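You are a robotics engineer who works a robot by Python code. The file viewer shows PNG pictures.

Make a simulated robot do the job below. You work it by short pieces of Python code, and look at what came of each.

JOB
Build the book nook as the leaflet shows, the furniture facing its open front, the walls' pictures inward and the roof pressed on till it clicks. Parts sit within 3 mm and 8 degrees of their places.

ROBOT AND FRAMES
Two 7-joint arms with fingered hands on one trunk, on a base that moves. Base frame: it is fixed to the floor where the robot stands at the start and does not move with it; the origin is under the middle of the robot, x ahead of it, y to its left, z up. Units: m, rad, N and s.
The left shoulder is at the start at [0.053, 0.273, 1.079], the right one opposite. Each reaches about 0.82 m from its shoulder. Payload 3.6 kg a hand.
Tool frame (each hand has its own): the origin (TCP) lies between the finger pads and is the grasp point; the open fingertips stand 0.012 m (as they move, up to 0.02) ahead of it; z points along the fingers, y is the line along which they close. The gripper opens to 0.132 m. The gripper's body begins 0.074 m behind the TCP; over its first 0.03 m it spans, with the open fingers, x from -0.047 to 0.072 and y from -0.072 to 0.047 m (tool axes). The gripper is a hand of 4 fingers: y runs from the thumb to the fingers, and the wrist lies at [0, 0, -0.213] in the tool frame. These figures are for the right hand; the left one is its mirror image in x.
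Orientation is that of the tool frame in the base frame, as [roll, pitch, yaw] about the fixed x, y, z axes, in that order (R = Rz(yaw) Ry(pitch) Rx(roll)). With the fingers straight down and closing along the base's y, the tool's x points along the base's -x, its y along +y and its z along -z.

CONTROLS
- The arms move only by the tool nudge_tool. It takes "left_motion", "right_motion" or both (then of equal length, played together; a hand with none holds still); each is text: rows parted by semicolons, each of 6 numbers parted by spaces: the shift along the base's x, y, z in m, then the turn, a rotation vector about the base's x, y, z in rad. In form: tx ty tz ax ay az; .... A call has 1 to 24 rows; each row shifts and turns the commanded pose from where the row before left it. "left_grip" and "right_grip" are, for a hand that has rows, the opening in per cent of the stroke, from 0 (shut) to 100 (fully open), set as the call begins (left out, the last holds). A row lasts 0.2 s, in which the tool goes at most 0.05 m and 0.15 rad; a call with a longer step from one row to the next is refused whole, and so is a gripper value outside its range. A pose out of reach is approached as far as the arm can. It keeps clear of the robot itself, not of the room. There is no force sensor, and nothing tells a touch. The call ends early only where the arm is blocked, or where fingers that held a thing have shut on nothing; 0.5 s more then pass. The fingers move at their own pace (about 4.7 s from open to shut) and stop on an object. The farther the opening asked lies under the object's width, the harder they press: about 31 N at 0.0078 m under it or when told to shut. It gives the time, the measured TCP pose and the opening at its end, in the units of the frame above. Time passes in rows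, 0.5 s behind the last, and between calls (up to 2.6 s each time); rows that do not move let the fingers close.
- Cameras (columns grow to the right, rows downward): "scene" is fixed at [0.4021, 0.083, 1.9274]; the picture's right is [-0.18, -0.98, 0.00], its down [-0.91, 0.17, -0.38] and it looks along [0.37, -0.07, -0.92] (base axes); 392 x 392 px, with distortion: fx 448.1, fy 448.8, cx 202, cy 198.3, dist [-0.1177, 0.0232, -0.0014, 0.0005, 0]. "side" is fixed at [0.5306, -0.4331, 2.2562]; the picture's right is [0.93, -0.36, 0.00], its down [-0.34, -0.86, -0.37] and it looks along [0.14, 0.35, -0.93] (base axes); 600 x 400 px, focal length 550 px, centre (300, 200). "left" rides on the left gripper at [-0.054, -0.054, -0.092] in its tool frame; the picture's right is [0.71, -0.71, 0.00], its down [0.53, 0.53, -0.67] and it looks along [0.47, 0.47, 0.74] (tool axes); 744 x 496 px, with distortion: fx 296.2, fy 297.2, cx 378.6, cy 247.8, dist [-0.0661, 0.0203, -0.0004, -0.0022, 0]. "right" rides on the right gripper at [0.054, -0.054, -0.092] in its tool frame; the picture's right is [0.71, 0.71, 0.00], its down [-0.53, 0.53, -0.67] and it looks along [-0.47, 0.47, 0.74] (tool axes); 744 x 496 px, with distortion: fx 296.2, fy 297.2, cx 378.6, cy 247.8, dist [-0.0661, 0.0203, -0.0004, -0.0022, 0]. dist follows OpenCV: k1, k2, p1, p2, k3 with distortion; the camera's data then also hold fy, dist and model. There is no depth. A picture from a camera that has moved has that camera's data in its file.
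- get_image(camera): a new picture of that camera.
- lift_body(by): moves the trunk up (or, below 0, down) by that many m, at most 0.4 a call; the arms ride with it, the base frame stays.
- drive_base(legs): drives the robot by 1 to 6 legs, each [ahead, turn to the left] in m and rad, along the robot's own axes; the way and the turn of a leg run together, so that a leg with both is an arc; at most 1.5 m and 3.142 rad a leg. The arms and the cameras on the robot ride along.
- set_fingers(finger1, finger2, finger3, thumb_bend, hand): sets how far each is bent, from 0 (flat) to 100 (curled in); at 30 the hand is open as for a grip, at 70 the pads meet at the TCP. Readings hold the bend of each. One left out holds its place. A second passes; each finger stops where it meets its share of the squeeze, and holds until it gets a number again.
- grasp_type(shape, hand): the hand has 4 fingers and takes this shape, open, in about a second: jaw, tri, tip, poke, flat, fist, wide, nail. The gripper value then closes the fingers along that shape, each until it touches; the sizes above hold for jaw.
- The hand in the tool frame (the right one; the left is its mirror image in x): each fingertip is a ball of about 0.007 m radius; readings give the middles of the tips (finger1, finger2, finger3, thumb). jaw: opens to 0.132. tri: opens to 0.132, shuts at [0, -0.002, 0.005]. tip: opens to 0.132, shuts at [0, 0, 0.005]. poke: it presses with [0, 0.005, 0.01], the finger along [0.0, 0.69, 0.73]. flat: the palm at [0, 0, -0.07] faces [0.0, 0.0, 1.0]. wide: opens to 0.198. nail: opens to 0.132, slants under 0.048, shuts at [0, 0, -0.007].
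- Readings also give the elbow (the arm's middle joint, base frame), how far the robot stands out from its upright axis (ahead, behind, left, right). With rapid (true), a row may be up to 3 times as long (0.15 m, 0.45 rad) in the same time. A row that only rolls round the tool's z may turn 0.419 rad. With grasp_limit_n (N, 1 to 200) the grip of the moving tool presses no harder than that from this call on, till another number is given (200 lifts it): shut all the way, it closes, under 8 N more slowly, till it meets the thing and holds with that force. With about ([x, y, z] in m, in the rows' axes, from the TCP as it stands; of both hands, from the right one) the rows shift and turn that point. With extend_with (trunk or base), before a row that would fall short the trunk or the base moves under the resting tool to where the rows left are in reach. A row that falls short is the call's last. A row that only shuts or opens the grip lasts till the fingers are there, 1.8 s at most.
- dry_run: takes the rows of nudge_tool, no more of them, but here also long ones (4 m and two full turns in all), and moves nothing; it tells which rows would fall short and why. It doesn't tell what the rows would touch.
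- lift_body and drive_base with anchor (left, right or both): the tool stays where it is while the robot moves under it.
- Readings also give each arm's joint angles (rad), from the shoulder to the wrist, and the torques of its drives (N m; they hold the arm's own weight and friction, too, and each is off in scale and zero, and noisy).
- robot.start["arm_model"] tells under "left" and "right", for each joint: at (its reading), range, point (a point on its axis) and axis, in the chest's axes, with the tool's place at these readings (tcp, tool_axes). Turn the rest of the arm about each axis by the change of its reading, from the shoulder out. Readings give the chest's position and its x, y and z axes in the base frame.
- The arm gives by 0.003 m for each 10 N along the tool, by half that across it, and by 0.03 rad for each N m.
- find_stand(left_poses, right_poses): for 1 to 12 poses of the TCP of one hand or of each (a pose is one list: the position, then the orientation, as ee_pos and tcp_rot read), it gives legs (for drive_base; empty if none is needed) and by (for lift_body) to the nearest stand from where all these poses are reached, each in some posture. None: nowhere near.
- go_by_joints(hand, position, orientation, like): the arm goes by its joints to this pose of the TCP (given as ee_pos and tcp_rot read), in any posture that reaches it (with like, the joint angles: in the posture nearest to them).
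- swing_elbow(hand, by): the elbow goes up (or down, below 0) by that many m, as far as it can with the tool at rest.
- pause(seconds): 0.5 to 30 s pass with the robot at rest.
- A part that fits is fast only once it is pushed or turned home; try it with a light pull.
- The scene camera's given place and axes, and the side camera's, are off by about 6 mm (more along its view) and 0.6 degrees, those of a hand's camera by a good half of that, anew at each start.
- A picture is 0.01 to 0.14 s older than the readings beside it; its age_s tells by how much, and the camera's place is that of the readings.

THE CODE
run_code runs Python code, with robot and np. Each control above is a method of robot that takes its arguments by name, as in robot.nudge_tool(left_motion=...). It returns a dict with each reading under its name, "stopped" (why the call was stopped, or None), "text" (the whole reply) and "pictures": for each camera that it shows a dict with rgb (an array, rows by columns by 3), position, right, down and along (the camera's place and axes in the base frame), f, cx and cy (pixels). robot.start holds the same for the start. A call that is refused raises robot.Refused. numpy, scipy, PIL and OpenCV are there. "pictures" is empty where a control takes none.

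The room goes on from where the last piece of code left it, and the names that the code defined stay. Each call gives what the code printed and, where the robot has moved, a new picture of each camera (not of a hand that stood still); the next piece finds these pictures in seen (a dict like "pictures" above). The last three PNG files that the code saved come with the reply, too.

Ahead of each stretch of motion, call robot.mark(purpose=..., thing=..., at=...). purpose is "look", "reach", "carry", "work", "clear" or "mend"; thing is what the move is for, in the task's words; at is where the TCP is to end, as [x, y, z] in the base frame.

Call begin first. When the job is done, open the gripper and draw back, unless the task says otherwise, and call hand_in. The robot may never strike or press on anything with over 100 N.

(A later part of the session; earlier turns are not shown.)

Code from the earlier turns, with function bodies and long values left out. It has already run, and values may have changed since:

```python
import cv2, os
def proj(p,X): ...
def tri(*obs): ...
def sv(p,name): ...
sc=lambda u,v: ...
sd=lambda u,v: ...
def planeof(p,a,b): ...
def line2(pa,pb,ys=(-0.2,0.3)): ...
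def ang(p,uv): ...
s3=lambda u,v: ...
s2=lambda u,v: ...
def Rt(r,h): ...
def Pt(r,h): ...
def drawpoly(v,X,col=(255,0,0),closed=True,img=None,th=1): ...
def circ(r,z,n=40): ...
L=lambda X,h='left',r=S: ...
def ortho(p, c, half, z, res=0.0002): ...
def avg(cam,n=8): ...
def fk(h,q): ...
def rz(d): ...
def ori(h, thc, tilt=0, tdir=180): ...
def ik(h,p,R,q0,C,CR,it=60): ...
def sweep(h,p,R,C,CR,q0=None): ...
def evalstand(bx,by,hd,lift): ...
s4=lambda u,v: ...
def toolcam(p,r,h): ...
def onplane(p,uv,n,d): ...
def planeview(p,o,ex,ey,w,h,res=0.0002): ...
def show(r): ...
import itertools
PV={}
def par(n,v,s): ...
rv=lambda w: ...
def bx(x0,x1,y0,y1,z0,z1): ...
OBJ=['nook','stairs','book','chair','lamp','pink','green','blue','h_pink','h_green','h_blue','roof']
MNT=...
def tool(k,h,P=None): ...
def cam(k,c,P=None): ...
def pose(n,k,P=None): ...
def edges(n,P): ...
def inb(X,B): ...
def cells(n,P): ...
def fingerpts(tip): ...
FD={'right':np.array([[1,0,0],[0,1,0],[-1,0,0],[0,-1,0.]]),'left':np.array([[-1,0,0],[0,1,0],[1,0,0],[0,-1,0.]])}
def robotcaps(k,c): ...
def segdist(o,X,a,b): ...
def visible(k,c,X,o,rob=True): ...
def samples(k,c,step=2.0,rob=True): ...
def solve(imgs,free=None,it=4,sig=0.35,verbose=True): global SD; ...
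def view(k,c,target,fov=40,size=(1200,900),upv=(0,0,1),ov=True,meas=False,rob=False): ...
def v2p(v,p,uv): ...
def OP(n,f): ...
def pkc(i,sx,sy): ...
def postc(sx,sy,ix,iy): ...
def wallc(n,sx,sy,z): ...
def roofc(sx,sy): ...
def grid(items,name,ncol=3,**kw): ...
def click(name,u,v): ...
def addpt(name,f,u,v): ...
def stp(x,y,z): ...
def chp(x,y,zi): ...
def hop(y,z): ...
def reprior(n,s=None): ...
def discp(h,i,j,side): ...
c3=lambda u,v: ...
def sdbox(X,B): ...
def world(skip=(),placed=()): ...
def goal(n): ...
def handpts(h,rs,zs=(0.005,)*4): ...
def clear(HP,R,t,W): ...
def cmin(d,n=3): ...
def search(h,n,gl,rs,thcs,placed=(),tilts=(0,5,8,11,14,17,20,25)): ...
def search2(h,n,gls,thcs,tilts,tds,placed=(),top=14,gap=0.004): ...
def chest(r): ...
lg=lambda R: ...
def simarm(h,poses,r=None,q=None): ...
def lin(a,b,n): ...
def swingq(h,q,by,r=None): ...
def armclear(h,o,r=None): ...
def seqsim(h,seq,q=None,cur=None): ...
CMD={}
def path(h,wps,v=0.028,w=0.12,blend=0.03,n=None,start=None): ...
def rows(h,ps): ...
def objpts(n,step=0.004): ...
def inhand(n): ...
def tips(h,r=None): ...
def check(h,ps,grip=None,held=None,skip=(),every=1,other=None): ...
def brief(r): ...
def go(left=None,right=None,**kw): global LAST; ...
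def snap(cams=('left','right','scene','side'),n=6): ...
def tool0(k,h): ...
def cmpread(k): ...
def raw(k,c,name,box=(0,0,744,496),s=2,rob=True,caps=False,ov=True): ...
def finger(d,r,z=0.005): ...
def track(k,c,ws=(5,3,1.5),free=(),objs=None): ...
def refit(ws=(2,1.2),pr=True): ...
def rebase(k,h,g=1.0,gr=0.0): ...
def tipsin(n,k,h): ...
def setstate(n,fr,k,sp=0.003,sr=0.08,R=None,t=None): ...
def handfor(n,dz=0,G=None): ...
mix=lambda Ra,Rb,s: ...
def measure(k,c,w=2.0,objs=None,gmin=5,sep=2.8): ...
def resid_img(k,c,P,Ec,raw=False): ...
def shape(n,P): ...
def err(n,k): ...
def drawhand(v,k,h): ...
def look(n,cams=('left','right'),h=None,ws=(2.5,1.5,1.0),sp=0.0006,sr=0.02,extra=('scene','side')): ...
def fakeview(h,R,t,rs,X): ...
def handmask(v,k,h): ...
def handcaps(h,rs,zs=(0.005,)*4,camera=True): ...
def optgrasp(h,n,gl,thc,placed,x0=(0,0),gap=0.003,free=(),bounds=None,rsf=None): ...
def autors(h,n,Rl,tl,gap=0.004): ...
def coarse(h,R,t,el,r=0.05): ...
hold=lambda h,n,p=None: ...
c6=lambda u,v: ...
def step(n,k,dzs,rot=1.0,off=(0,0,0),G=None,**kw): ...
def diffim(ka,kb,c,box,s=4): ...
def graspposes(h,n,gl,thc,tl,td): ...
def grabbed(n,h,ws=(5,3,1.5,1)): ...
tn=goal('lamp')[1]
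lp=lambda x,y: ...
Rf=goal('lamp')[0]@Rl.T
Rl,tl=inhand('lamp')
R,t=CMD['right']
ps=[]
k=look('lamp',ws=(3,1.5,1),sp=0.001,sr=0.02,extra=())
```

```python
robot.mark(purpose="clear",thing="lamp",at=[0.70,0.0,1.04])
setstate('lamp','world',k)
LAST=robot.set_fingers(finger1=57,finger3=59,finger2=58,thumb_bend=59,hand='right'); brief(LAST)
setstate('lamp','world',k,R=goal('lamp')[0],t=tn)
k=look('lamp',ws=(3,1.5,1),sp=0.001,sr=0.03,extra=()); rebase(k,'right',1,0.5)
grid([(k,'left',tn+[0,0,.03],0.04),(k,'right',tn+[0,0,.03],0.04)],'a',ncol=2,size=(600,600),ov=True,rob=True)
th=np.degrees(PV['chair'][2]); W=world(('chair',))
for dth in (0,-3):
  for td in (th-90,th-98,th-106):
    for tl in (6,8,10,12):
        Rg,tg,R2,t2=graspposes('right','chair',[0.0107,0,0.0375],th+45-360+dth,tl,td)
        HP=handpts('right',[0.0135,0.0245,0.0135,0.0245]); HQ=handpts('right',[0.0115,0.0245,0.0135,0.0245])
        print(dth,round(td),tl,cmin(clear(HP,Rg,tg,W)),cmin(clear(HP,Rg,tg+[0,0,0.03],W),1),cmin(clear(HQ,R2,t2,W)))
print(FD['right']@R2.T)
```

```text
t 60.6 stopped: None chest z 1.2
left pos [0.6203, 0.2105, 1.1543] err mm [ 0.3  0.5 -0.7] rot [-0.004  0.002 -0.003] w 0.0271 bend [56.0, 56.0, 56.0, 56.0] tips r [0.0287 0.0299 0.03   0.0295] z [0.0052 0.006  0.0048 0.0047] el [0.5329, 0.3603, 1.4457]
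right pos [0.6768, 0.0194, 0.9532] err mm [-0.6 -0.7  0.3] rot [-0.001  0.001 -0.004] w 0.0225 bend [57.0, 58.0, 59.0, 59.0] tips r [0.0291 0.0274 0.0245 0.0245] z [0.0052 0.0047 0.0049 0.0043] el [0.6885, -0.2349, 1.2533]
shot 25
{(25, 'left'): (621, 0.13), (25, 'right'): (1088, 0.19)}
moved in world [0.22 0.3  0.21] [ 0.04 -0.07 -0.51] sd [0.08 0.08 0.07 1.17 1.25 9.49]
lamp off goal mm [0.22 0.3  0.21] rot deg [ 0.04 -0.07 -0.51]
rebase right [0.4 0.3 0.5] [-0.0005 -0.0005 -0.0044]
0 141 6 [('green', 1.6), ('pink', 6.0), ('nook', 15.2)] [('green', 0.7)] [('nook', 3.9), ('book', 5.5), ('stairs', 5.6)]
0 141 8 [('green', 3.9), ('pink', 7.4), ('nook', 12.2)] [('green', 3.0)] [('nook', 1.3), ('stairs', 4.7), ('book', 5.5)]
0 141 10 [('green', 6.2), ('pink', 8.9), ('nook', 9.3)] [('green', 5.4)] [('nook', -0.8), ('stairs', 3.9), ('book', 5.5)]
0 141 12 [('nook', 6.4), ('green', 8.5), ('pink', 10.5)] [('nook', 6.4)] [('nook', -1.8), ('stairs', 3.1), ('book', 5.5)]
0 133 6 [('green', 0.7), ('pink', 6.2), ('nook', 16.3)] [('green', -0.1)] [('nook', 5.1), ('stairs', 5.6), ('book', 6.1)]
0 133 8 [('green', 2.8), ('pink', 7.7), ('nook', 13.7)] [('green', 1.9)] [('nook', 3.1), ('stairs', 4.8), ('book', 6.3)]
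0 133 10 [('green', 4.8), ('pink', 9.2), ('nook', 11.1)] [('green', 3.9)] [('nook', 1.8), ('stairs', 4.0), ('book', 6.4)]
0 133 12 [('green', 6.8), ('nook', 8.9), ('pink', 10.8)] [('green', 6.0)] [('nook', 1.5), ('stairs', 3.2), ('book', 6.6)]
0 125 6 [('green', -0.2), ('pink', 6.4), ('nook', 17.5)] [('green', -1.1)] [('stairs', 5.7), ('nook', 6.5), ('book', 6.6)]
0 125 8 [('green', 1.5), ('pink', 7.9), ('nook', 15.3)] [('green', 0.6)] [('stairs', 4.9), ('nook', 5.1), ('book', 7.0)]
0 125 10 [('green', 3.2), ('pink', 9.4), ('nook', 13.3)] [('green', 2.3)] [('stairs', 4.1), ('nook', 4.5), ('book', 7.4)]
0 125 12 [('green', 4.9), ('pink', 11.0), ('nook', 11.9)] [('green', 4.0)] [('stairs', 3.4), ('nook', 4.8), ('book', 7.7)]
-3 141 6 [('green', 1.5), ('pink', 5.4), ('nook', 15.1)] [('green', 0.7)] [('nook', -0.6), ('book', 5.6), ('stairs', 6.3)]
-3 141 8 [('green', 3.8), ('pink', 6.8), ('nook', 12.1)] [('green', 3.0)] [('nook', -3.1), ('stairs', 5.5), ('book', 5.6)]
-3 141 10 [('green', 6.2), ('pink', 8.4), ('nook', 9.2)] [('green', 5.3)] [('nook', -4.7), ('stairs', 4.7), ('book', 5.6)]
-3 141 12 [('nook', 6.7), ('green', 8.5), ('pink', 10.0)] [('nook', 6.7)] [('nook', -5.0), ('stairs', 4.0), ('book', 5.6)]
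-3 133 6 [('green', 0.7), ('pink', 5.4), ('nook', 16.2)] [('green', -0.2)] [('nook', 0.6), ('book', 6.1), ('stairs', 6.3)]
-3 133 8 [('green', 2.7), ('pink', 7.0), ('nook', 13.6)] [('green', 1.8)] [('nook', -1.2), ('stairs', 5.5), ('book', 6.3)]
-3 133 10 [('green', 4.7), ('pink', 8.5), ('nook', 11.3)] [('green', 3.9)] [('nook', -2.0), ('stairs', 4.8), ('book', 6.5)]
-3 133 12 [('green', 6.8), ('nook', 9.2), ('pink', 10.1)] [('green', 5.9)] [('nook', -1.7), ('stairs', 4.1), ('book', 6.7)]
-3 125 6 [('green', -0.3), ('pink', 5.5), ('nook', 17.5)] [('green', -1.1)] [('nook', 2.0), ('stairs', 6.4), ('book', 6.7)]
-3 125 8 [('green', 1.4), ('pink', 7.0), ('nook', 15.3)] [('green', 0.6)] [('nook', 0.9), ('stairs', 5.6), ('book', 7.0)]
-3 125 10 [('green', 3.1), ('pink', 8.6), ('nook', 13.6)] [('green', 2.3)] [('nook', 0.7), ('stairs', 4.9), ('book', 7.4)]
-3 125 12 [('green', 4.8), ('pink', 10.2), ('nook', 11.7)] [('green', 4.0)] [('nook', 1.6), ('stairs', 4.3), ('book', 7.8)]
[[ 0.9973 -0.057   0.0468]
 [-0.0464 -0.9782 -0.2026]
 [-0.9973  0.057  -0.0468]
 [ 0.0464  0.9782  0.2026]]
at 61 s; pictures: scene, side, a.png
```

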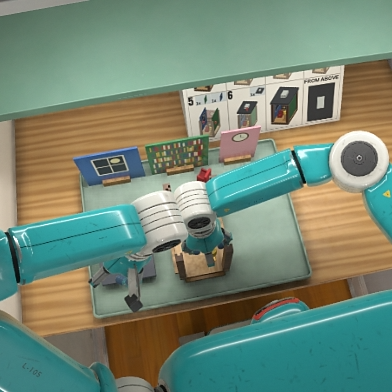

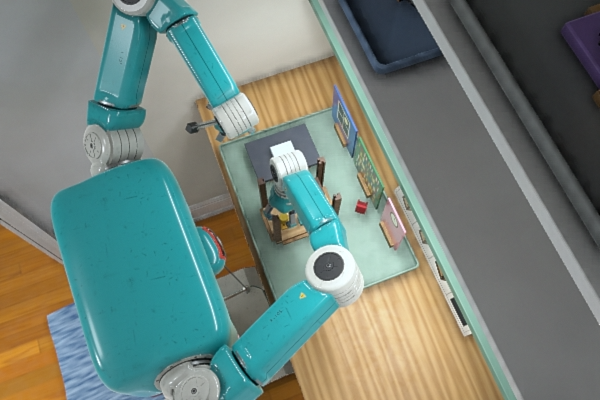

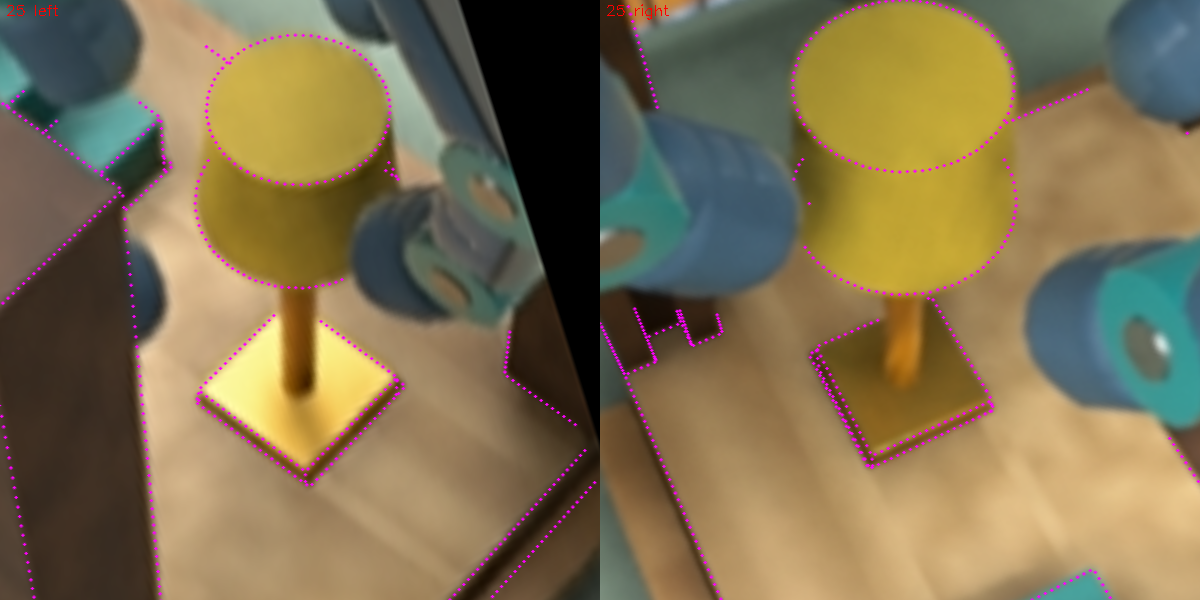

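```python
def world(skip=(),placed=()):
    W={}
    for n in OBJ:
        if n in skip: continue
        W[n]=(*(goal(n) if n in placed else pose(n,None)),cells(n,PV) if n!='nook' else np.array(shape(n,PV)[0]))
    I=np.eye(3);z=np.zeros(3); zm=PV['zm'][0]
    W['table']=(I,z,np.array([bx(0.565,1.2,-0.7,0.5,0.8,zm)])); W['shelf']=(I,z,np.array([bx(0.864,1.2,-0.7,0.5,1.281,1.305),bx(0.773,1.2,-.7,.5,1.575,1.61)]))
    W['leaflet']=(I,z,np.array([bx(0.985,1.1,-0.42,0.05,zm,1.2)]))
    return W
Rg,tg,R2,t2=graspposes('right','chair',[0.0107,0,0.0375],th+46-360,9,137); R,t=CMD['right']; print(tg)
p1=path('right',[(R,t+[0.001,0,0.022]),(R,t+[0.012,0.002,0.05]),(mix(R,Rg,0.15),(0.705,-0.005,1.02))],v=0.018,blend=0.014)
check('right',p1)
p2=path('right',[(mix(R,Rg,0.5),(0.735,-0.075,1.015)),(mix(R,Rg,0.9),(0.82,-0.095,0.995)),(Rg,(0.866,-0.05,0.975)),(Rg,tg+[-0.003,-0.002,0.045]),(Rg,tg+[-0.0005,0,0.022])],v=0.018,blend=0.02,start=p1[-1])
check('right',p2,grip=27)
print(robot.dry_run(right_motion=rows('right',p1[::3]+p2+[(Rg,tg)]))['text'])
```

```text
[ 0.8769 -0.018   0.9112]
0 [0.678 0.02  0.96 ] el [ 0.686 -0.235  1.256] [('nook', 4.9), ('lamp', 5.9), ('book', 34.3)] 
1 [0.679 0.021 0.972] el [ 0.685 -0.236  1.263] [('nook', 9.2), ('lamp', 12.8), ('book', 37.4)] 
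2 [0.684 0.021 0.988] el [ 0.685 -0.237  1.271] [('nook', 20.9), ('lamp', 25.9), ('book', 43.3)] 
3 [0.69  0.019 1.002] el [ 0.685 -0.241  1.279] [('nook', 19.7), ('lamp', 38.6), ('book', 46.8)] 
4 [0.697 0.01  1.011] el [ 0.687 -0.251  1.287] [('nook', 12.3), ('lamp', 46.9), ('book', 49.8)] 
5 [ 0.702 -0.     1.017] el [ 0.689 -0.261  1.293] [('nook', 6.4), ('lamp', 52.7), ('book', 53.4)] 
6 [ 0.705 -0.005  1.02 ] el [ 0.689 -0.266  1.296] [('nook', 4.6), ('book', 55.8), ('lamp', 56.2)] 
q [ 1.87  0.24 -1.54  1.45 -1.2   1.41  1.63] q7 range 1.55 1.63 q6 max 1.41 q3 min -1.59
0 [ 0.708 -0.011  1.02 ] el [ 0.691 -0.273  1.298] [('nook', 5.2), ('lamp', 56.8), ('book', 57.5)] 
1 [ 0.713 -0.024  1.019] el [ 0.693 -0.285  1.301] [('nook', 9.2), ('lamp', 59.6), ('book', 59.9)] 
2 [ 0.72  -0.04   1.017] el [ 0.695 -0.3    1.305] [('nook', 15.3), ('book', 58.2), ('lamp', 66.6)] 
3 [ 0.727 -0.057  1.016] el [ 0.696 -0.315  1.309] [('nook', 26.5), ('book', 61.4), ('stairs', 72.6)] 
4 [ 0.737 -0.07   1.014] el [ 0.696 -0.326  1.311] [('nook', 33.2), ('book', 65.7), ('stairs', 76.3)] 
5 [ 0.751 -0.078  1.011] el [ 0.697 -0.332  1.31 ] [('nook', 18.7), ('book', 68.8), ('stairs', 78.9)] 
6 [ 0.767 -0.083  1.007] el [ 0.698 -0.333  1.308] [('nook', 6.5), ('book', 71.4), ('shelf', 71.8)] 
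7 [ 0.784 -0.087  1.003] el [ 0.699 -0.333  1.304] [('nook', 9.9), ('shelf', 63.0), ('fore', 75.2)] 
8 [ 0.801 -0.091  0.999] el [ 0.7   -0.332  1.301] [('nook', 19.4), ('shelf', 55.3), ('fore', 67.5)] 
9 [ 0.817 -0.09   0.995] el [ 0.7   -0.327  1.295] [('nook', 25.2), ('shelf', 49.6), ('pink', 53.9)] 
10 [ 0.831 -0.084  0.99 ] el [ 0.701 -0.316  1.288] [('nook', 17.9), ('pink', 40.9), ('shelf', 46.4)] 
11 [ 0.843 -0.072  0.985] el [ 0.701 -0.3    1.279] [('nook', 9.4), ('pink', 29.2), ('green', 40.0)] 
12 [ 0.855 -0.06   0.979] el [ 0.699 -0.282  1.269] [('nook', -1.2), ('pink', 18.1), ('green', 27.7)] 
13 [ 0.865 -0.047  0.973] el [ 0.695 -0.264  1.257] [('nook', 5.4), ('pink', 9.6), ('green', 18.4)] 
14 [ 0.87  -0.033  0.964] el [ 0.69  -0.244  1.244] [('pink', 4.1), ('nook', 8.1), ('green', 12.7)] 
15 [ 0.874 -0.023  0.952] el [ 0.685 -0.229  1.23 ] [('pink', 5.0), ('green', 7.6), ('nook', 9.5)] 
16 [ 0.876 -0.019  0.94 ] el [ 0.681 -0.219  1.219] [('green', 4.9), ('pink', 7.6), ('nook', 10.3)] 
17 [ 0.876 -0.018  0.933] el [ 0.679 -0.217  1.214] [('green', 4.3), ('pink', 7.9), ('chair', 8.3)] 
q [ 1.7   0.   -1.72  0.7  -1.35  1.32  1.71] q7 range 1.65 1.92 q6 max 1.4 q3 min -1.72
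every row is in reach
right fingertips at the last pose, as now bent (base frame): [[0.859, -0.042, 0.906], [0.856, -0.003, 0.901], [0.892, 0.001, 0.905], [0.896, -0.033, 0.909]]
at 61 s; pictures: scene, side
```

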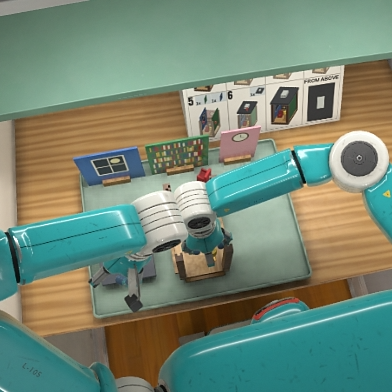

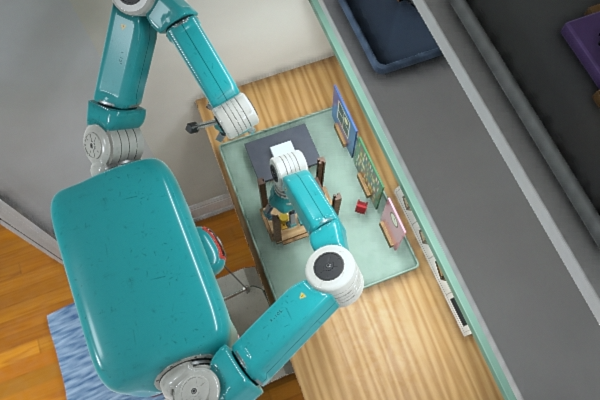

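```python
def optpath(h,ps,start=None,rs=None,held=None,margin=0.02,skip=(),it=12,fixend=1,fixstart=0,wrot=0.12):
    st=CMD[h] if start is None else start; W=world(skip+((held,) if held else ())); HP=handpts(h,tips(h)[0] if rs is None else rs)
    if held: Rl,tl=inhand(held); X=objpts(held,0.007)@Rl.T+tl; HP=(np.r_[HP[0],X],np.r_[HP[1],np.zeros(len(X))])
    P=[st]+list(ps); n=len(P); fr=list(range(1+fixstart,n-fixend))
    def pen(R,t,Wi):
        X=HP[0]@R.T+t; o=[]
        for Ro,to,B in Wi:
            d=np.maximum(margin-(sdbox((X-to)@Ro,B)-HP[1]),0); o.append(((d**12).sum())**(1/12))
        return np.array(o)
    for _ in range(it):
        A=[];b=[]; V=[np.r_[P[i+1][1]-P[i][1],wrot*lg(P[i+1][0]@P[i][0].T)] for i in range(n-1)]
        def row(cs):
            M=np.zeros((6,6*n))
            for i,c in cs: M[:,6*i:6*i+6]+=c*np.eye(6)
            return M
        for i in range(n):
            cs=[];r=0
            if i<n-1: cs+=[(i+1,1),(i,-1)]; r=r+V[i]
            if i>0: cs+=[(i,-1),(i-1,1)]; r=r-V[i-1]
            A.append(row(cs)); b.append(r)
            if i<n-1: A.append(0.35*row([(i+1,1),(i,-1)])); b.append(0.35*V[i])
        for i in fr:
            R,t=P[i]; d=clear(HP,R,t,W); Wi=[W[k] for k in W if d[k]<margin]
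            if not Wi: continue
            p0=pen(R,t,Wi); M=np.zeros((len(p0),6*n))
            for j in range(6):
                e=np.eye(6)[j]*5e-4; M[:,6*i+j]=(pen(rv(e[3:]/wrot)@R,t+e[:3],Wi)-p0)/5e-4
            w=1.2*p0/margin; A.append(M*w[:,None]*2); b.append(p0*w)
        idx=np.concatenate([np.arange(6*i,6*i+6) for i in fr]); A=np.vstack(A)[:,idx]; b=np.concatenate(b)
        dx=-np.linalg.solve(A.T@A+0.15*np.eye(len(idx)),A.T@b).reshape(-1,6)*0.7
        for i,e in zip(fr,dx): P[i]=(rv(e[3:]/wrot)@P[i][0],P[i][1]+e[:3])
    return P[1:]
def check2(h,ps,start=None,rs=None,held=None,skip=()):
    st=CMD[h] if start is None else start; W=world(skip+((held,) if held else ())); HP=handpts(h,tips(h)[0] if rs is None else rs); o=simarm(h,ps)
    if held: Rl,tl=inhand(held); X=objpts(held)@Rl.T+tl; OPt=(X,np.zeros(len(X)))
    for i,b in enumerate(ps):
        Q=lin(st,b,3); ds=[clear(HP,R,t,W) for R,t in Q]; d={k:min(x[k] for x in ds) for k in W}; d['fore']=armclear(h,o[i]); e=''
        if held: ds=[clear(OPt,R,t,W) for R,t in Q]; e=cmin({k:min(x[k] for x in ds) for k in W},1)
        print(i,b[1].round(3),'step %.0f %.2f'%(1000*np.linalg.norm(b[1]-st[1]),np.linalg.norm(lg(b[0]@st[0].T))),'el',o[i,8:].round(3),cmin(d,2),e); st=b
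    print('q',o[-1,:7].round(2),'min',o[:,:7].min(0).round(2),'max',o[:,:7].max(0).round(2))
p1=path('right',[(R,t+[0.001,0,0.022]),(R,t+[0.01,0.002,0.05]),(mix(R,Rg,0.15),(0.70,-0.02,1.05))],v=0.018,blend=0.014)
p1=optpath('right',p1,fixstart=1); check2('right',p1)
rsC=[0.0135,0.0245,0.0135,0.0245]
p2=path('right',[(mix(R,Rg,0.5),(0.74,-0.08,1.035)),(mix(R,Rg,0.9),(0.82,-0.1,1.015)),(Rg,(0.866,-0.055,0.99)),(Rg,tg+[-0.003,-0.002,0.045]),(Rg,tg+[-0.0005,0,0.022])],v=0.017,blend=0.02,start=p1[-1])
p2=optpath('right',p2,p1[-1],rsC); check2('right',p2,p1[-1],rsC)
```

```text
0 [0.678 0.02  0.96 ] step 7 0.00 el [-0.235  1.257] [('nook', 4.8), ('lamp', 5.4)] 
1 [0.683 0.02  0.975] step 16 0.02 el [-0.237  1.263] [('nook', 6.3), ('lamp', 7.1)] 
2 [0.691 0.017 0.992] step 19 0.02 el [-0.24   1.271] [('lamp', 18.3), ('nook', 18.6)] 
3 [0.699 0.013 1.009] step 20 0.03 el [-0.246  1.281] [('nook', 16.7), ('lamp', 34.9)] 
4 [0.705 0.006 1.026] step 19 0.02 el [-0.253  1.29 ] [('nook', 14.2), ('book', 48.2)] 
5 [ 0.707 -0.003  1.039] step 16 0.02 el [-0.264  1.3  ] [('nook', 11.5), ('book', 56.9)] 
6 [ 0.705 -0.013  1.047] step 13 0.02 el [-0.276  1.309] [('nook', 10.4), ('book', 68.6)] 
7 [ 0.7  -0.02  1.05] step 9 0.02 el [-0.284  1.315] [('nook', 8.9), ('book', 79.5)] 
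q [ 1.91  0.32 -1.51  1.52 -1.17  1.44  1.65] min [ 1.79  0.11 -1.59  1.34 -1.25  1.34  1.56] max [ 1.91  0.32 -1.51  1.52 -1.15  1.47  1.65]
0 [ 0.705 -0.024  1.05 ] step 7 0.02 el [-0.288  1.316] [('nook', 11.6), ('book', 84.9)] 
1 [ 0.713 -0.031  1.048] step 10 0.03 el [-0.296  1.317] [('nook', 15.3), ('book', 85.2)] 
2 [ 0.722 -0.04   1.046] step 13 0.05 el [-0.304  1.317] [('nook', 21.6), ('book', 83.7)] 
3 [ 0.733 -0.05   1.044] step 15 0.05 el [-0.313  1.318] [('nook', 31.4), ('shelf', 77.7)] 
4 [ 0.745 -0.059  1.04 ] step 16 0.06 el [-0.322  1.317] [('nook', 32.6), ('shelf', 69.8)] 
5 [ 0.758 -0.068  1.037] step 16 0.06 el [-0.33   1.316] [('nook', 20.9), ('shelf', 61.1)] 
6 [ 0.771 -0.076  1.033] step 16 0.06 el [-0.335  1.314] [('nook', 14.8), ('shelf', 51.6)] 
7 [ 0.785 -0.082  1.028] step 16 0.06 el [-0.337  1.31 ] [('nook', 14.8), ('shelf', 41.4)] 
8 [ 0.8   -0.085  1.023] step 16 0.06 el [-0.336  1.305] [('nook', 17.6), ('shelf', 31.4)] 
9 [ 0.814 -0.087  1.017] step 15 0.06 el [-0.333  1.299] [('shelf', 23.0), ('nook', 24.1)] 
10 [ 0.828 -0.087  1.012] step 15 0.06 el [-0.326  1.291] [('shelf', 17.5), ('nook', 24.9)] 
11 [ 0.84  -0.084  1.006] step 14 0.06 el [-0.317  1.283] [('shelf', 16.1), ('nook', 20.0)] 
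12 [ 0.85  -0.079  1.   ] step 13 0.06 el [-0.304  1.273] [('nook', 14.3), ('shelf', 16.7)] 
13 [ 0.857 -0.07   0.994] step 13 0.05 el [-0.287  1.264] [('nook', 11.8), ('pink', 16.5)] 
14 [ 0.861 -0.058  0.987] step 14 0.03 el [-0.268  1.255] [('nook', 11.7), ('pink', 14.3)] 
15 [ 0.862 -0.045  0.979] step 16 0.02 el [-0.248  1.246] [('pink', 13.4), ('nook', 13.9)] 
16 [ 0.864 -0.032  0.969] step 16 0.04 el [-0.23   1.236] [('nook', 11.1), ('pink', 11.7)] 
17 [ 0.866 -0.022  0.958] step 15 0.06 el [-0.218  1.228] [('nook', 9.9), ('pink', 10.3)] 
18 [ 0.87  -0.018  0.944] step 15 0.07 el [-0.215  1.221] [('green', 7.5), ('nook', 8.6)] 
19 [ 0.876 -0.018  0.933] step 12 0.05 el [-0.216  1.216] [('green', 4.3), ('chair', 7.9)] 
q [ 1.7   0.   -1.74  0.7  -1.33  1.31  1.71] min [ 1.7   0.   -1.74  0.69 -1.33  1.31  1.65] max [ 1.91  0.47 -1.52  1.57 -1.17  1.43  1.87]
at 61 s; pictures: none, as the robot has not moved
```

```python
p1=path('right',[(R,t+[0.001,0,0.022]),(R,t+[0.012,0.002,0.05]),(mix(R,Rg,0.15),(0.717,-0.02,1.04))],v=0.018,blend=0.014)
p1=optpath('right',p1,fixstart=1); check2('right',p1)
p2=optpath('right',p2[1:],p1[-1],rsC); check2('right',p2,p1[-1],rsC)
go(right=p1)
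robot.mark(purpose="reach",thing="armchair",at=list(tg))
LAST=robot.set_fingers(finger1=66,finger3=66,finger2=59,thumb_bend=59,hand='right'); brief(LAST)
go(right=p2,grasp_limit_n=14)
k=look('lamp',ws=(1.5,1)); rebase(k,'right',0); print(tipsin('chair',k,'right'))
raw(k,'right','a',caps=True)
```

```text
0 [0.678 0.02  0.96 ] step 7 0.00 el [-0.235  1.257] [('nook', 4.8), ('lamp', 5.4)] 
1 [0.684 0.02  0.974] step 15 0.02 el [-0.236  1.262] [('nook', 6.3), ('lamp', 6.7)] 
2 [0.692 0.017 0.988] step 17 0.02 el [-0.239  1.269] [('lamp', 16.0), ('nook', 17.2)] 
3 [0.701 0.011 1.002] step 17 0.02 el [-0.245  1.277] [('nook', 15.9), ('lamp', 29.6)] 
4 [0.709 0.004 1.015] step 17 0.02 el [-0.253  1.286] [('nook', 14.1), ('book', 41.8)] 
5 [ 0.714 -0.005  1.026] step 16 0.02 el [-0.264  1.294] [('nook', 13.1), ('book', 47.7)] 
6 [ 0.716 -0.014  1.035] step 13 0.02 el [-0.275  1.302] [('nook', 14.1), ('book', 56.6)] 
7 [ 0.717 -0.02   1.04 ] step 8 0.01 el [-0.282  1.307] [('nook', 16.8), ('book', 65.6)] 
q [ 1.89  0.3  -1.53  1.46 -1.18  1.44  1.59] min [ 1.79  0.11 -1.59  1.34 -1.25  1.34  1.55] max [ 1.89  0.3  -1.53  1.46 -1.17  1.45  1.59]
0 [ 0.721 -0.025  1.04 ] step 6 0.03 el [-0.288  1.308] [('nook', 21.2), ('book', 71.0)] 
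1 [ 0.727 -0.033  1.04 ] step 10 0.04 el [-0.297  1.31 ] [('nook', 23.9), ('book', 73.6)] 
2 [ 0.736 -0.043  1.039] step 13 0.05 el [-0.309  1.311] [('nook', 24.1), ('shelf', 72.0)] 
3 [ 0.746 -0.054  1.038] step 15 0.06 el [-0.321  1.312] [('nook', 28.3), ('shelf', 64.8)] 
4 [ 0.757 -0.064  1.036] step 15 0.07 el [-0.331  1.312] [('nook', 19.6), ('shelf', 56.5)] 
5 [ 0.77  -0.073  1.033] step 16 0.07 el [-0.34  1.31] [('nook', 13.7), ('shelf', 47.2)] 
6 [ 0.783 -0.08   1.028] step 16 0.07 el [-0.343  1.306] [('nook', 13.6), ('shelf', 37.1)] 
7 [ 0.797 -0.084  1.023] step 16 0.07 el [-0.343  1.301] [('nook', 17.5), ('shelf', 27.5)] 
8 [ 0.812 -0.086  1.017] step 16 0.07 el [-0.339  1.295] [('shelf', 20.1), ('nook', 23.8)] 
9 [ 0.825 -0.086  1.01 ] step 15 0.07 el [-0.332  1.287] [('shelf', 16.1), ('nook', 24.4)] 
10 [ 0.838 -0.083  1.004] step 14 0.06 el [-0.322  1.278] [('shelf', 15.7), ('nook', 19.7)] 
11 [ 0.849 -0.078  0.998] step 13 0.05 el [-0.309  1.269] [('nook', 14.3), ('shelf', 17.5)] 
12 [ 0.856 -0.07   0.992] step 13 0.04 el [-0.291  1.261] [('nook', 12.0), ('pink', 17.4)] 
13 [ 0.86  -0.058  0.985] step 14 0.03 el [-0.272  1.252] [('nook', 11.9), ('pink', 14.8)] 
14 [ 0.861 -0.045  0.977] step 15 0.03 el [-0.252  1.244] [('pink', 13.8), ('nook', 14.1)] 
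15 [ 0.863 -0.033  0.968] step 15 0.04 el [-0.233  1.236] [('nook', 11.3), ('pink', 12.1)] 
16 [ 0.866 -0.023  0.957] step 15 0.07 el [-0.221  1.228] [('nook', 9.9), ('green', 10.0)] 
17 [ 0.87  -0.018  0.944] step 15 0.08 el [-0.216  1.222] [('green', 7.5), ('nook', 8.6)] 
18 [ 0.876 -0.018  0.933] step 12 0.05 el [-0.216  1.216] [('green', 4.3), ('chair', 7.9)] 
q [ 1.71  0.   -1.75  0.7  -1.32  1.31  1.71] min [ 1.71  0.   -1.75  0.7  -1.32  1.31  1.61] max [ 1.88  0.49 -1.53  1.55 -1.19  1.43  1.86]
t 62.7 stopped: None chest z 1.2
left pos [0.6204, 0.2105, 1.1542] err mm [ 0.4  0.5 -0.8] rot [-0.004  0.002 -0.003] w 0.0271 bend [56.0, 56.0, 56.0, 56.0] tips r [0.0287 0.0299 0.03   0.0295] z [0.0052 0.006  0.0048 0.0047] el [0.5329, 0.3603, 1.4457]
right pos [0.7164, -0.0194, 1.0396] err mm [-0.6  0.6 -0.4] rot [0.004 0.002 0.002] w 0.0229 bend [57.0, 57.0, 59.0, 59.0] tips r [0.0291 0.0279 0.0245 0.0245] z [0.0052 0.0048 0.0049 0.0043] el [0.6918, -0.2838, 1.3082]
{"right joints allow a turn about the tool's z of": [1.571, -4.538]}
t 64.0 stopped: None chest z 1.2
left pos [0.6203, 0.2105, 1.1542] err mm [ 0.3  0.5 -0.8] rot [-0.004  0.002 -0.003] w 0.0271 bend [56.0, 56.0, 56.0, 56.0] tips r [0.0287 0.0299 0.03   0.0295] z [0.0052 0.006  0.0048 0.0047] el [0.5329, 0.3603, 1.4457]
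right pos [0.7163, -0.0194, 1.0399] err mm [-0.7  0.6 -0.1] rot [ 0.     0.001 -0.001] w 0.0168 bend [61.0, 59.0, 64.0, 59.0] tips r [0.0209 0.0246 0.0163 0.0245] z [0.0053 0.0051 0.0063 0.0043] el [0.6918, -0.2838, 1.3082]
t 68.2 stopped: None chest z 1.2
left pos [0.6205, 0.2104, 1.1542] err mm [ 0.5  0.4 -0.8] rot [-0.004  0.002 -0.003] w 0.0271 bend [56.0, 56.0, 56.0, 56.0] tips r [0.0287 0.0299 0.03   0.0295] z [0.0052 0.006  0.0048 0.0047] el [0.5329, 0.3603, 1.4457]
right pos [0.8749, -0.0175, 0.9315] err mm [-1.5  0.5 -1.7] rot [0.001 0.001 0.001] w 0.0124 bend [66.0, 59.0, 66.0, 59.0] tips r [0.0129 0.0246 0.0137 0.0245] z [0.0045 0.0051 0.0045 0.0043] el [0.6818, -0.2209, 1.2193]
{"right joints allow a turn about the tool's z of": [1.222, -4.712]}
shot 26
{(26, 'left'): (1056, 0.1), (26, 'right'): (897, 0.14)}
moved in world [-0.29  0.19 -0.45] [ 0.3   0.39 -0.18] sd [0.12 0.09 0.09 1.81 2.17 9.2 ]
lamp off goal mm [-0.07  0.49 -0.23] rot deg [ 0.33  0.32 -0.69]
rebase right [-0.3  0.4 -1.3] [ 0.0012  0.0009 -0.0002]
[[ 0.0238 -0.0007  0.0589]
 [ 0.0113 -0.0252  0.0543]
 [-0.0028 -0.0009  0.0585]
 [ 0.0108  0.0232  0.0627]]
at 68 s; pictures: scene, right, side, a.png
```

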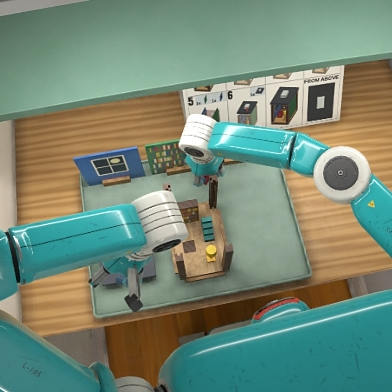

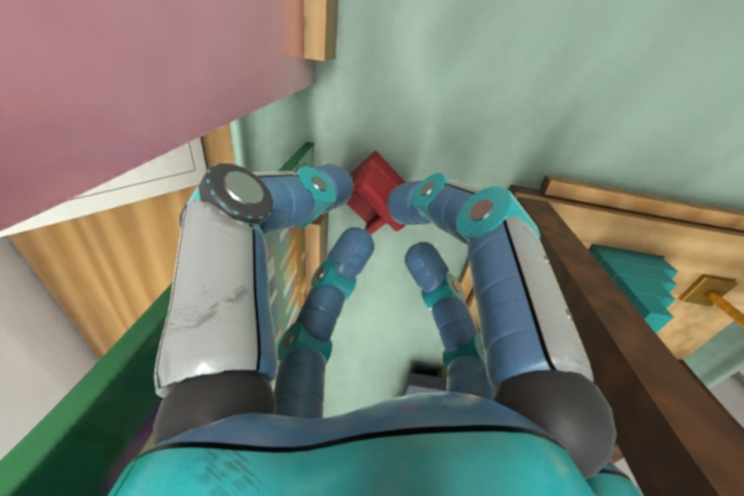

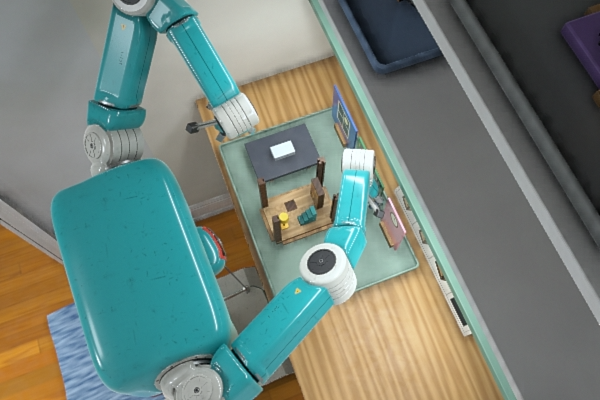

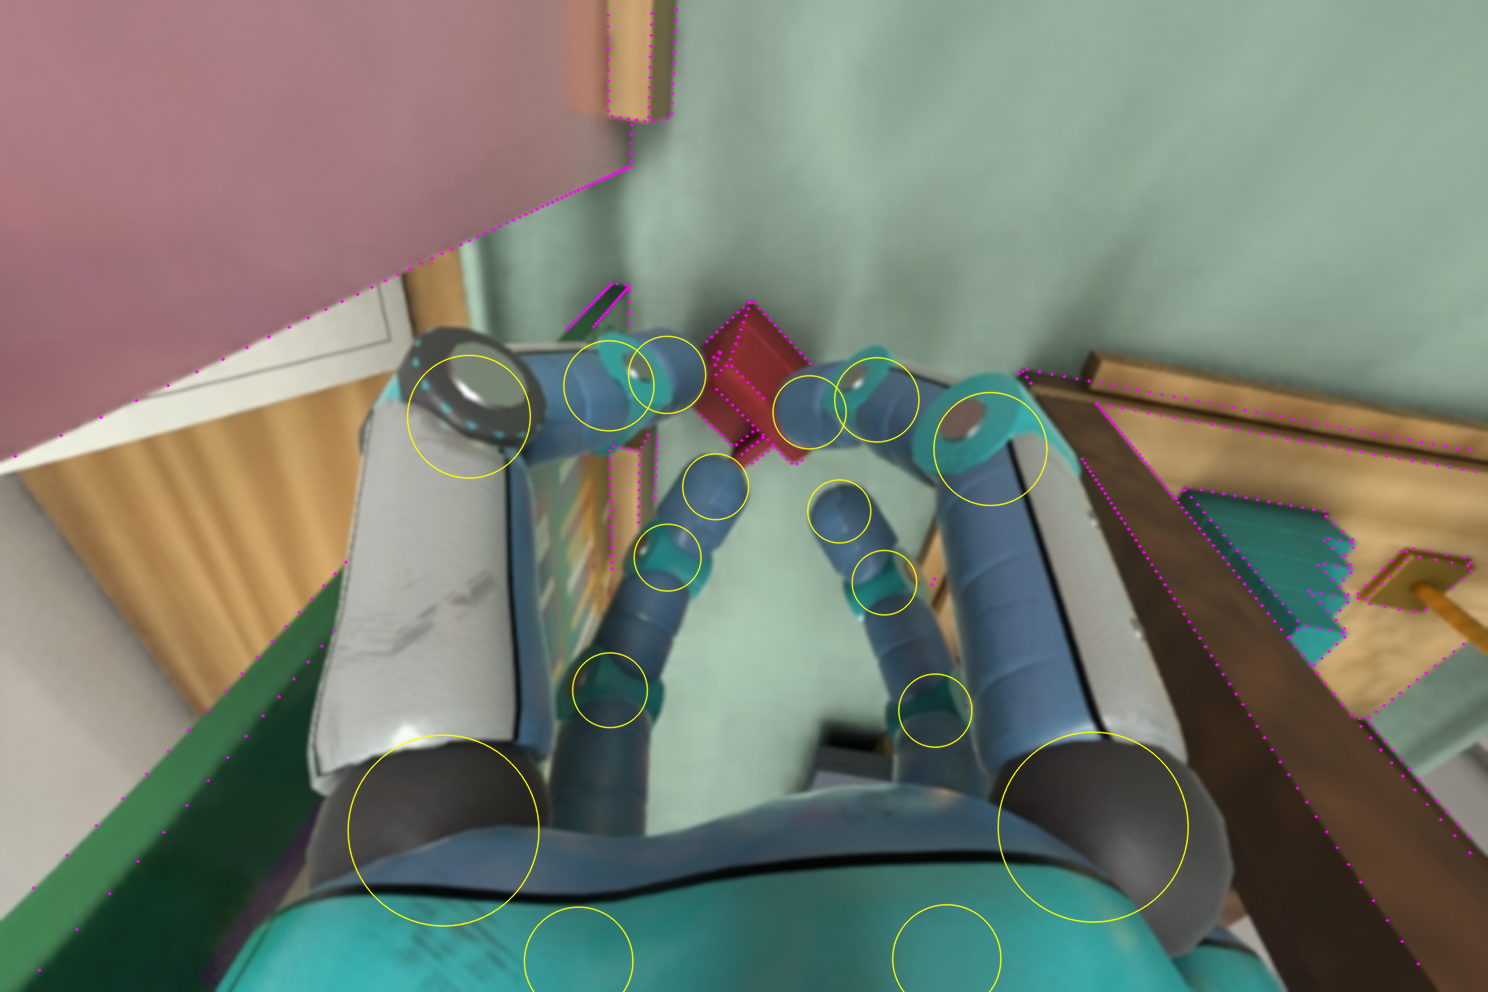

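```python
rebase(k,'right',1,0.5); Rg,tg,R2,t2=graspposes('right','chair',[0.0107,0,0.037],th+46-360,9,138)
go(right=path('right',[(Rg,tg)],v=0.007))
LAST=robot.set_fingers(finger1=73,finger3=73,hand='right'); brief(LAST)
k=grabbed('chair','right')
raw(k,'right','a',box=(250,100,500,320),s=5)
rebase(k,'right',0.8,0.5); Rg,tg=CMD['right']; R2,t2=handfor('chair'); print(t2,cmin(clear(handpts('right',tips('right')[0]),R2,t2,world(('chair',)))))
```

```text
rebase right [-0.3  0.4 -1.3] [ 0.0012  0.0009 -0.0002]
t 69.5 stopped: None chest z 1.2
left pos [0.6204, 0.2105, 1.1542] err mm [ 0.4  0.5 -0.8] rot [-0.004  0.002 -0.003] w 0.0271 bend [56.0, 56.0, 56.0, 56.0] tips r [0.0287 0.0299 0.03   0.0295] z [0.0052 0.006  0.0048 0.0047] el [0.5329, 0.3603, 1.4457]
right pos [0.8764, -0.0171, 0.9116] err mm [-0.4  0.9  0.9] rot [ 0.001  0.001 -0.001] w 0.0124 bend [66.0, 59.0, 66.0, 59.0] tips r [0.0129 0.0246 0.0137 0.0245] z [0.0045 0.0051 0.0045 0.0043] el [0.682, -0.2135, 1.204]
{"right joints allow a turn about the tool's z of": [1.222, -4.712]}
t 70.6 stopped: None chest z 1.2
left pos [0.6204, 0.2105, 1.1542] err mm [ 0.4  0.5 -0.8] rot [-0.004  0.002 -0.003] w 0.0271 bend [56.0, 56.0, 56.0, 56.0] tips r [0.0287 0.0299 0.03   0.0295] z [0.0052 0.006  0.0048 0.0047] el [0.5329, 0.3603, 1.4457]
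right pos [0.8762, -0.0171, 0.9118] err mm [-0.6  0.9  1.1] rot [ 0.001  0.003 -0.001] w 0.0104 bend [70.0, 59.0, 69.0, 59.0] tips r [0.0075 0.0246 0.0093 0.0245] z [0.0047 0.0051 0.0051 0.0043] el [0.682, -0.2135, 1.204]
shot 27
shift [-0.2  0.4  1. ] [ 0.3  0.3 -1.6]
[[ 0.0191  0.0008  0.0397]
 [ 0.0112 -0.0233  0.0356]
 [ 0.0023  0.0007  0.0392]
 [ 0.0122  0.0251  0.0437]]
rebase right [ 0.4 -0.9  1.4] [-0.001   0.002  -0.0018]
[0.7202 0.0598 0.924 ] [('nook', -0.0), ('stairs', 6.2), ('book', 8.5)]
at 71 s; pictures: scene, right, side, a.png
```

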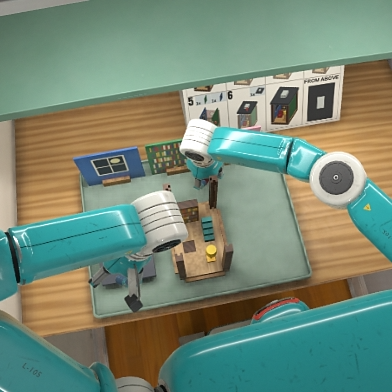

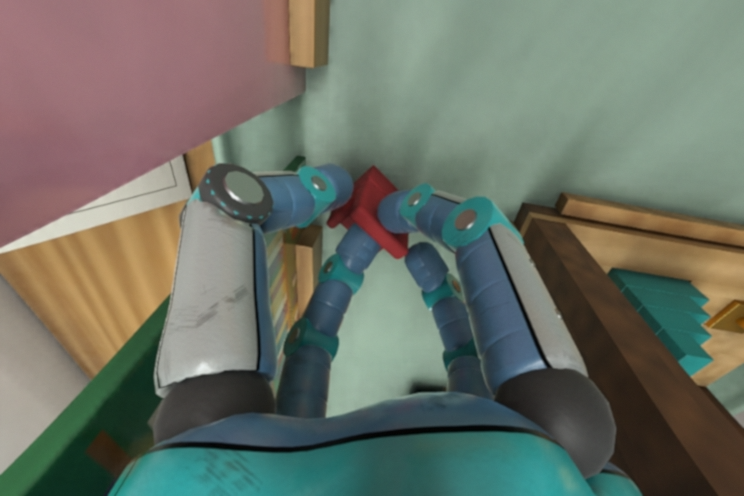

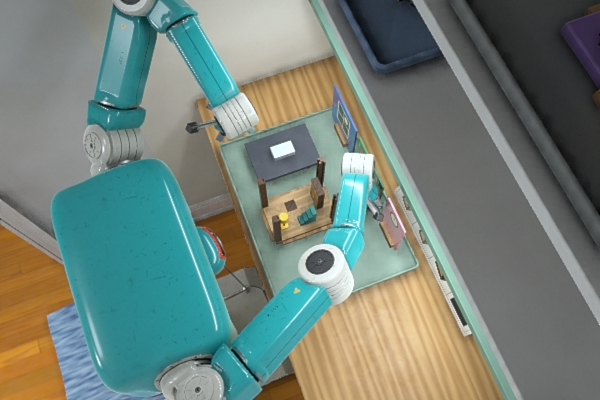

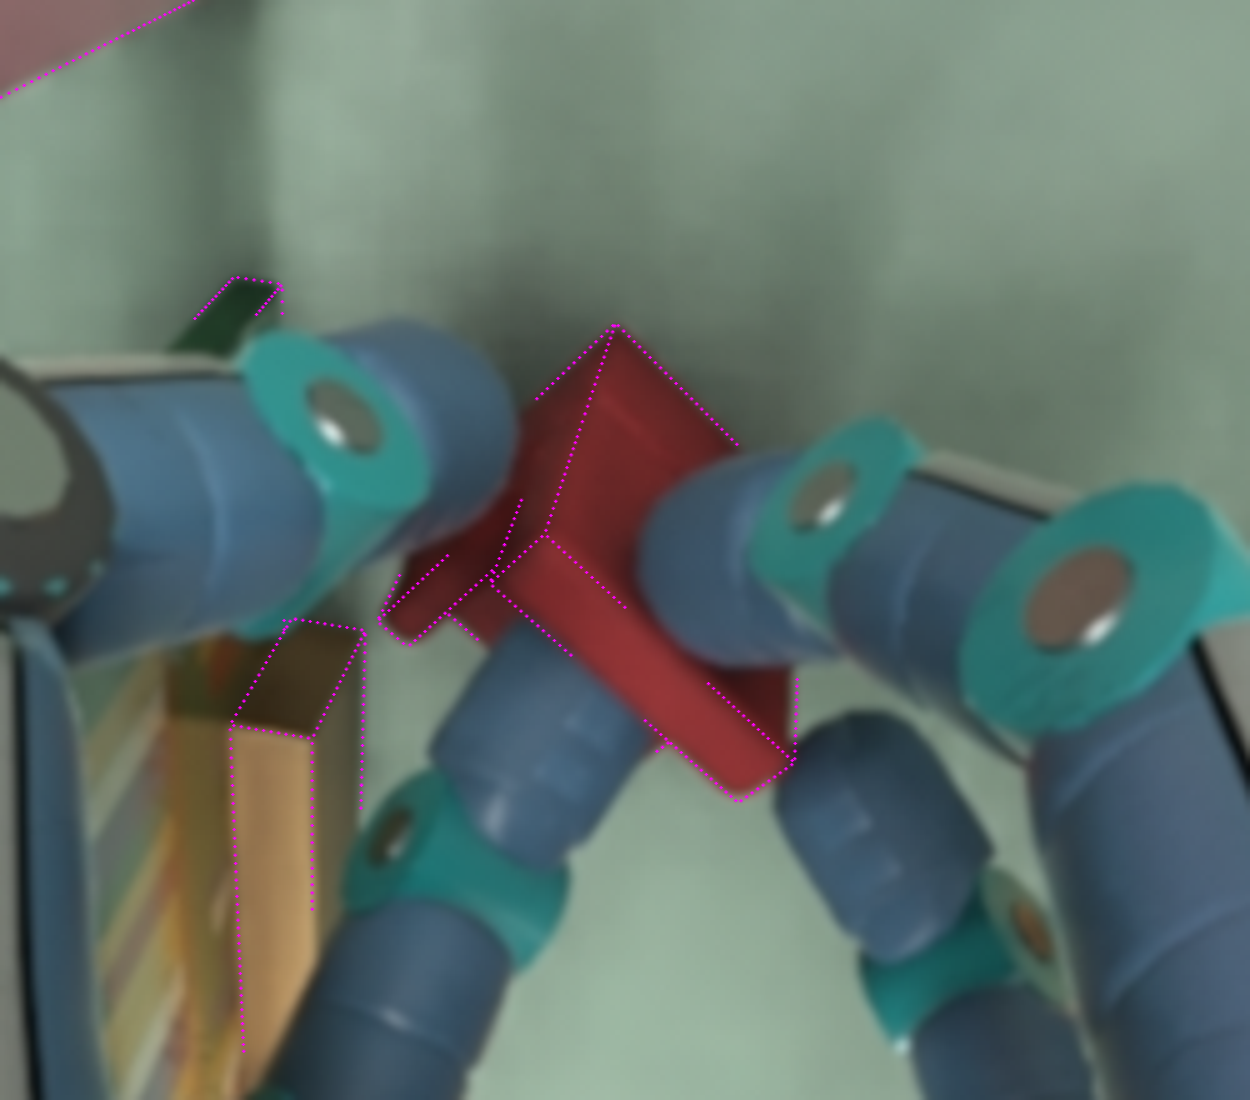

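```python
def housing(h,hs=(0.0115,0.0115,0.0115)):
    d=MNT[h][0]*[1,1,0]; d=d/np.linalg.norm(d); g=np.array(list(itertools.product(np.linspace(-1,1,7),repeat=3)))*hs
    X=g@MNT[h][1].T+d*0.085+[0,0,-0.102]; return X,np.zeros(len(X))
print(cmin(clear(housing('right'),R2,t2,world(('chair',))),1))
ims=[]
for kk,c,h in ((0,'scene','left'),(2,'scene','right'),(8,'side','left')):
    Rr,tr=tool(kk,h); X=housing(h)[0]@Rr.T+tr; cc=X.mean(0); v=view(kk,c,cc,np.degrees(0.07/np.linalg.norm(cc-cam(kk,c)['position'])),(500,500),upv=(1,0,0),ov=False)
    cv2.polylines(v['rgb'],[cv2.convexHull(proj(v,X).astype(np.int32))],True,(255,0,0)); ims.append(v['rgb'])
sv(np.hstack(ims),'a.png')
ps=path('right',[(Rg,tg+[-0.002,0,0.04]),(ori('right',-80,13,150),(0.866,-0.012,1.0)),(ori('right',-55,15,175),(0.845,0.01,1.055)),(ori('right',-15,13,210),(0.80,0.035,1.075)),(ori('right',25,10,245),(0.745,0.055,1.06)),(R2,t2+[0,0,0.085]),(R2,t2+[0,0,0.055])],v=0.018,w=0.125,blend=0.018)
ps=optpath('right',ps,held='chair',fixstart=1,wrot=0.2); check2('right',ps,held='chair')
```

```text
[('nook', 2.3)]
0 [ 0.877 -0.019  0.919] step 7 0.00 el [-0.214  1.206] [('green', 4.2), ('pink', 7.9)] [('table', 0.8)]
1 [ 0.872 -0.017  0.936] step 18 0.01 el [-0.218  1.218] [('green', 5.3), ('nook', 8.2)] [('table', 11.3)]
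2 [ 0.87  -0.017  0.959] step 23 0.02 el [-0.221  1.231] [('green', 7.5), ('nook', 8.5)] [('green', 21.6)]
3 [ 0.866 -0.016  0.981] step 22 0.03 el [-0.227  1.246] [('nook', 8.2), ('green', 10.9)] [('green', 24.4)]
4 [ 0.861 -0.012  0.998] step 18 0.05 el [-0.231  1.26 ] [('green', 10.9), ('nook', 12.4)] [('green', 28.7)]
5 [ 0.856 -0.006  1.011] step 15 0.07 el [-0.234  1.271] [('nook', 16.2), ('green', 16.3)] [('nook', 33.7)]
6 [ 0.851 -0.     1.022] step 14 0.09 el [-0.236  1.281] [('shelf', 15.7), ('nook', 16.0)] [('nook', 30.3)]
7 [0.846 0.006 1.032] step 12 0.10 el [-0.239  1.289] [('shelf', 16.0), ('nook', 16.2)] [('nook', 27.5)]
8 [0.84  0.011 1.041] step 11 0.11 el [-0.242  1.297] [('nook', 16.5), ('shelf', 18.8)] [('nook', 25.4)]
9 [0.834 0.015 1.048] step 10 0.12 el [-0.247  1.303] [('nook', 16.8), ('shelf', 24.0)] [('nook', 24.3)]
10 [0.827 0.019 1.054] step 10 0.12 el [-0.252  1.308] [('nook', 16.3), ('shelf', 30.4)] [('nook', 24.0)]
11 [0.82  0.022 1.058] step 9 0.13 el [-0.257  1.311] [('nook', 16.5), ('shelf', 37.4)] [('nook', 24.3)]
12 [0.811 0.025 1.061] step 9 0.13 el [-0.262  1.313] [('nook', 17.4), ('shelf', 44.6)] [('nook', 25.8)]
13 [0.803 0.028 1.062] step 9 0.13 el [-0.266  1.314] [('nook', 19.4), ('shelf', 51.6)] [('nook', 20.6)]
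14 [0.794 0.031 1.062] step 9 0.13 el [-0.269  1.313] [('nook', 21.8), ('shelf', 58.1)] [('nook', 17.7)]
15 [0.784 0.034 1.06 ] step 10 0.13 el [-0.272  1.311] [('nook', 23.8), ('book', 63.7)] [('nook', 17.0)]
16 [0.775 0.037 1.057] step 10 0.12 el [-0.273  1.308] [('nook', 19.8), ('book', 61.1)] [('nook', 21.2)]
17 [0.766 0.04  1.051] step 11 0.12 el [-0.274  1.303] [('nook', 15.7), ('book', 57.4)] [('book', 27.3)]
18 [0.758 0.043 1.044] step 12 0.11 el [-0.272  1.297] [('nook', 15.4), ('book', 52.5)] [('book', 20.6)]
19 [0.75  0.046 1.035] step 12 0.11 el [-0.27  1.29] [('nook', 18.4), ('book', 44.9)] [('book', 16.5)]
20 [0.743 0.05  1.025] step 13 0.10 el [-0.267  1.282] [('nook', 25.2), ('book', 37.7)] [('book', 16.8)]
21 [0.737 0.053 1.014] step 13 0.09 el [-0.264  1.274] [('book', 32.2), ('nook', 33.7)] [('book', 23.2)]
22 [0.731 0.055 1.003] step 13 0.08 el [-0.261  1.266] [('book', 27.6), ('nook', 36.7)] [('book', 30.7)]
23 [0.726 0.057 0.992] step 11 0.07 el [-0.258  1.259] [('book', 23.3), ('nook', 35.5)] [('lamp', 31.2)]
24 [0.722 0.059 0.984] step 9 0.05 el [-0.256  1.254] [('book', 22.2), ('nook', 32.6)] [('lamp', 29.3)]
25 [0.72  0.06  0.979] step 6 0.03 el [-0.254  1.25 ] [('book', 21.6), ('nook', 31.1)] [('lamp', 28.2)]
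q [ 1.74  0.16 -1.5   1.39 -1.42  1.19  0.03] min [ 1.68 -0.01 -1.75  0.68 -1.42  1.19  0.03] max [ 1.93  0.28 -1.48  1.41 -1.28  1.39  1.71]
at 71 s; pictures: a.png
```

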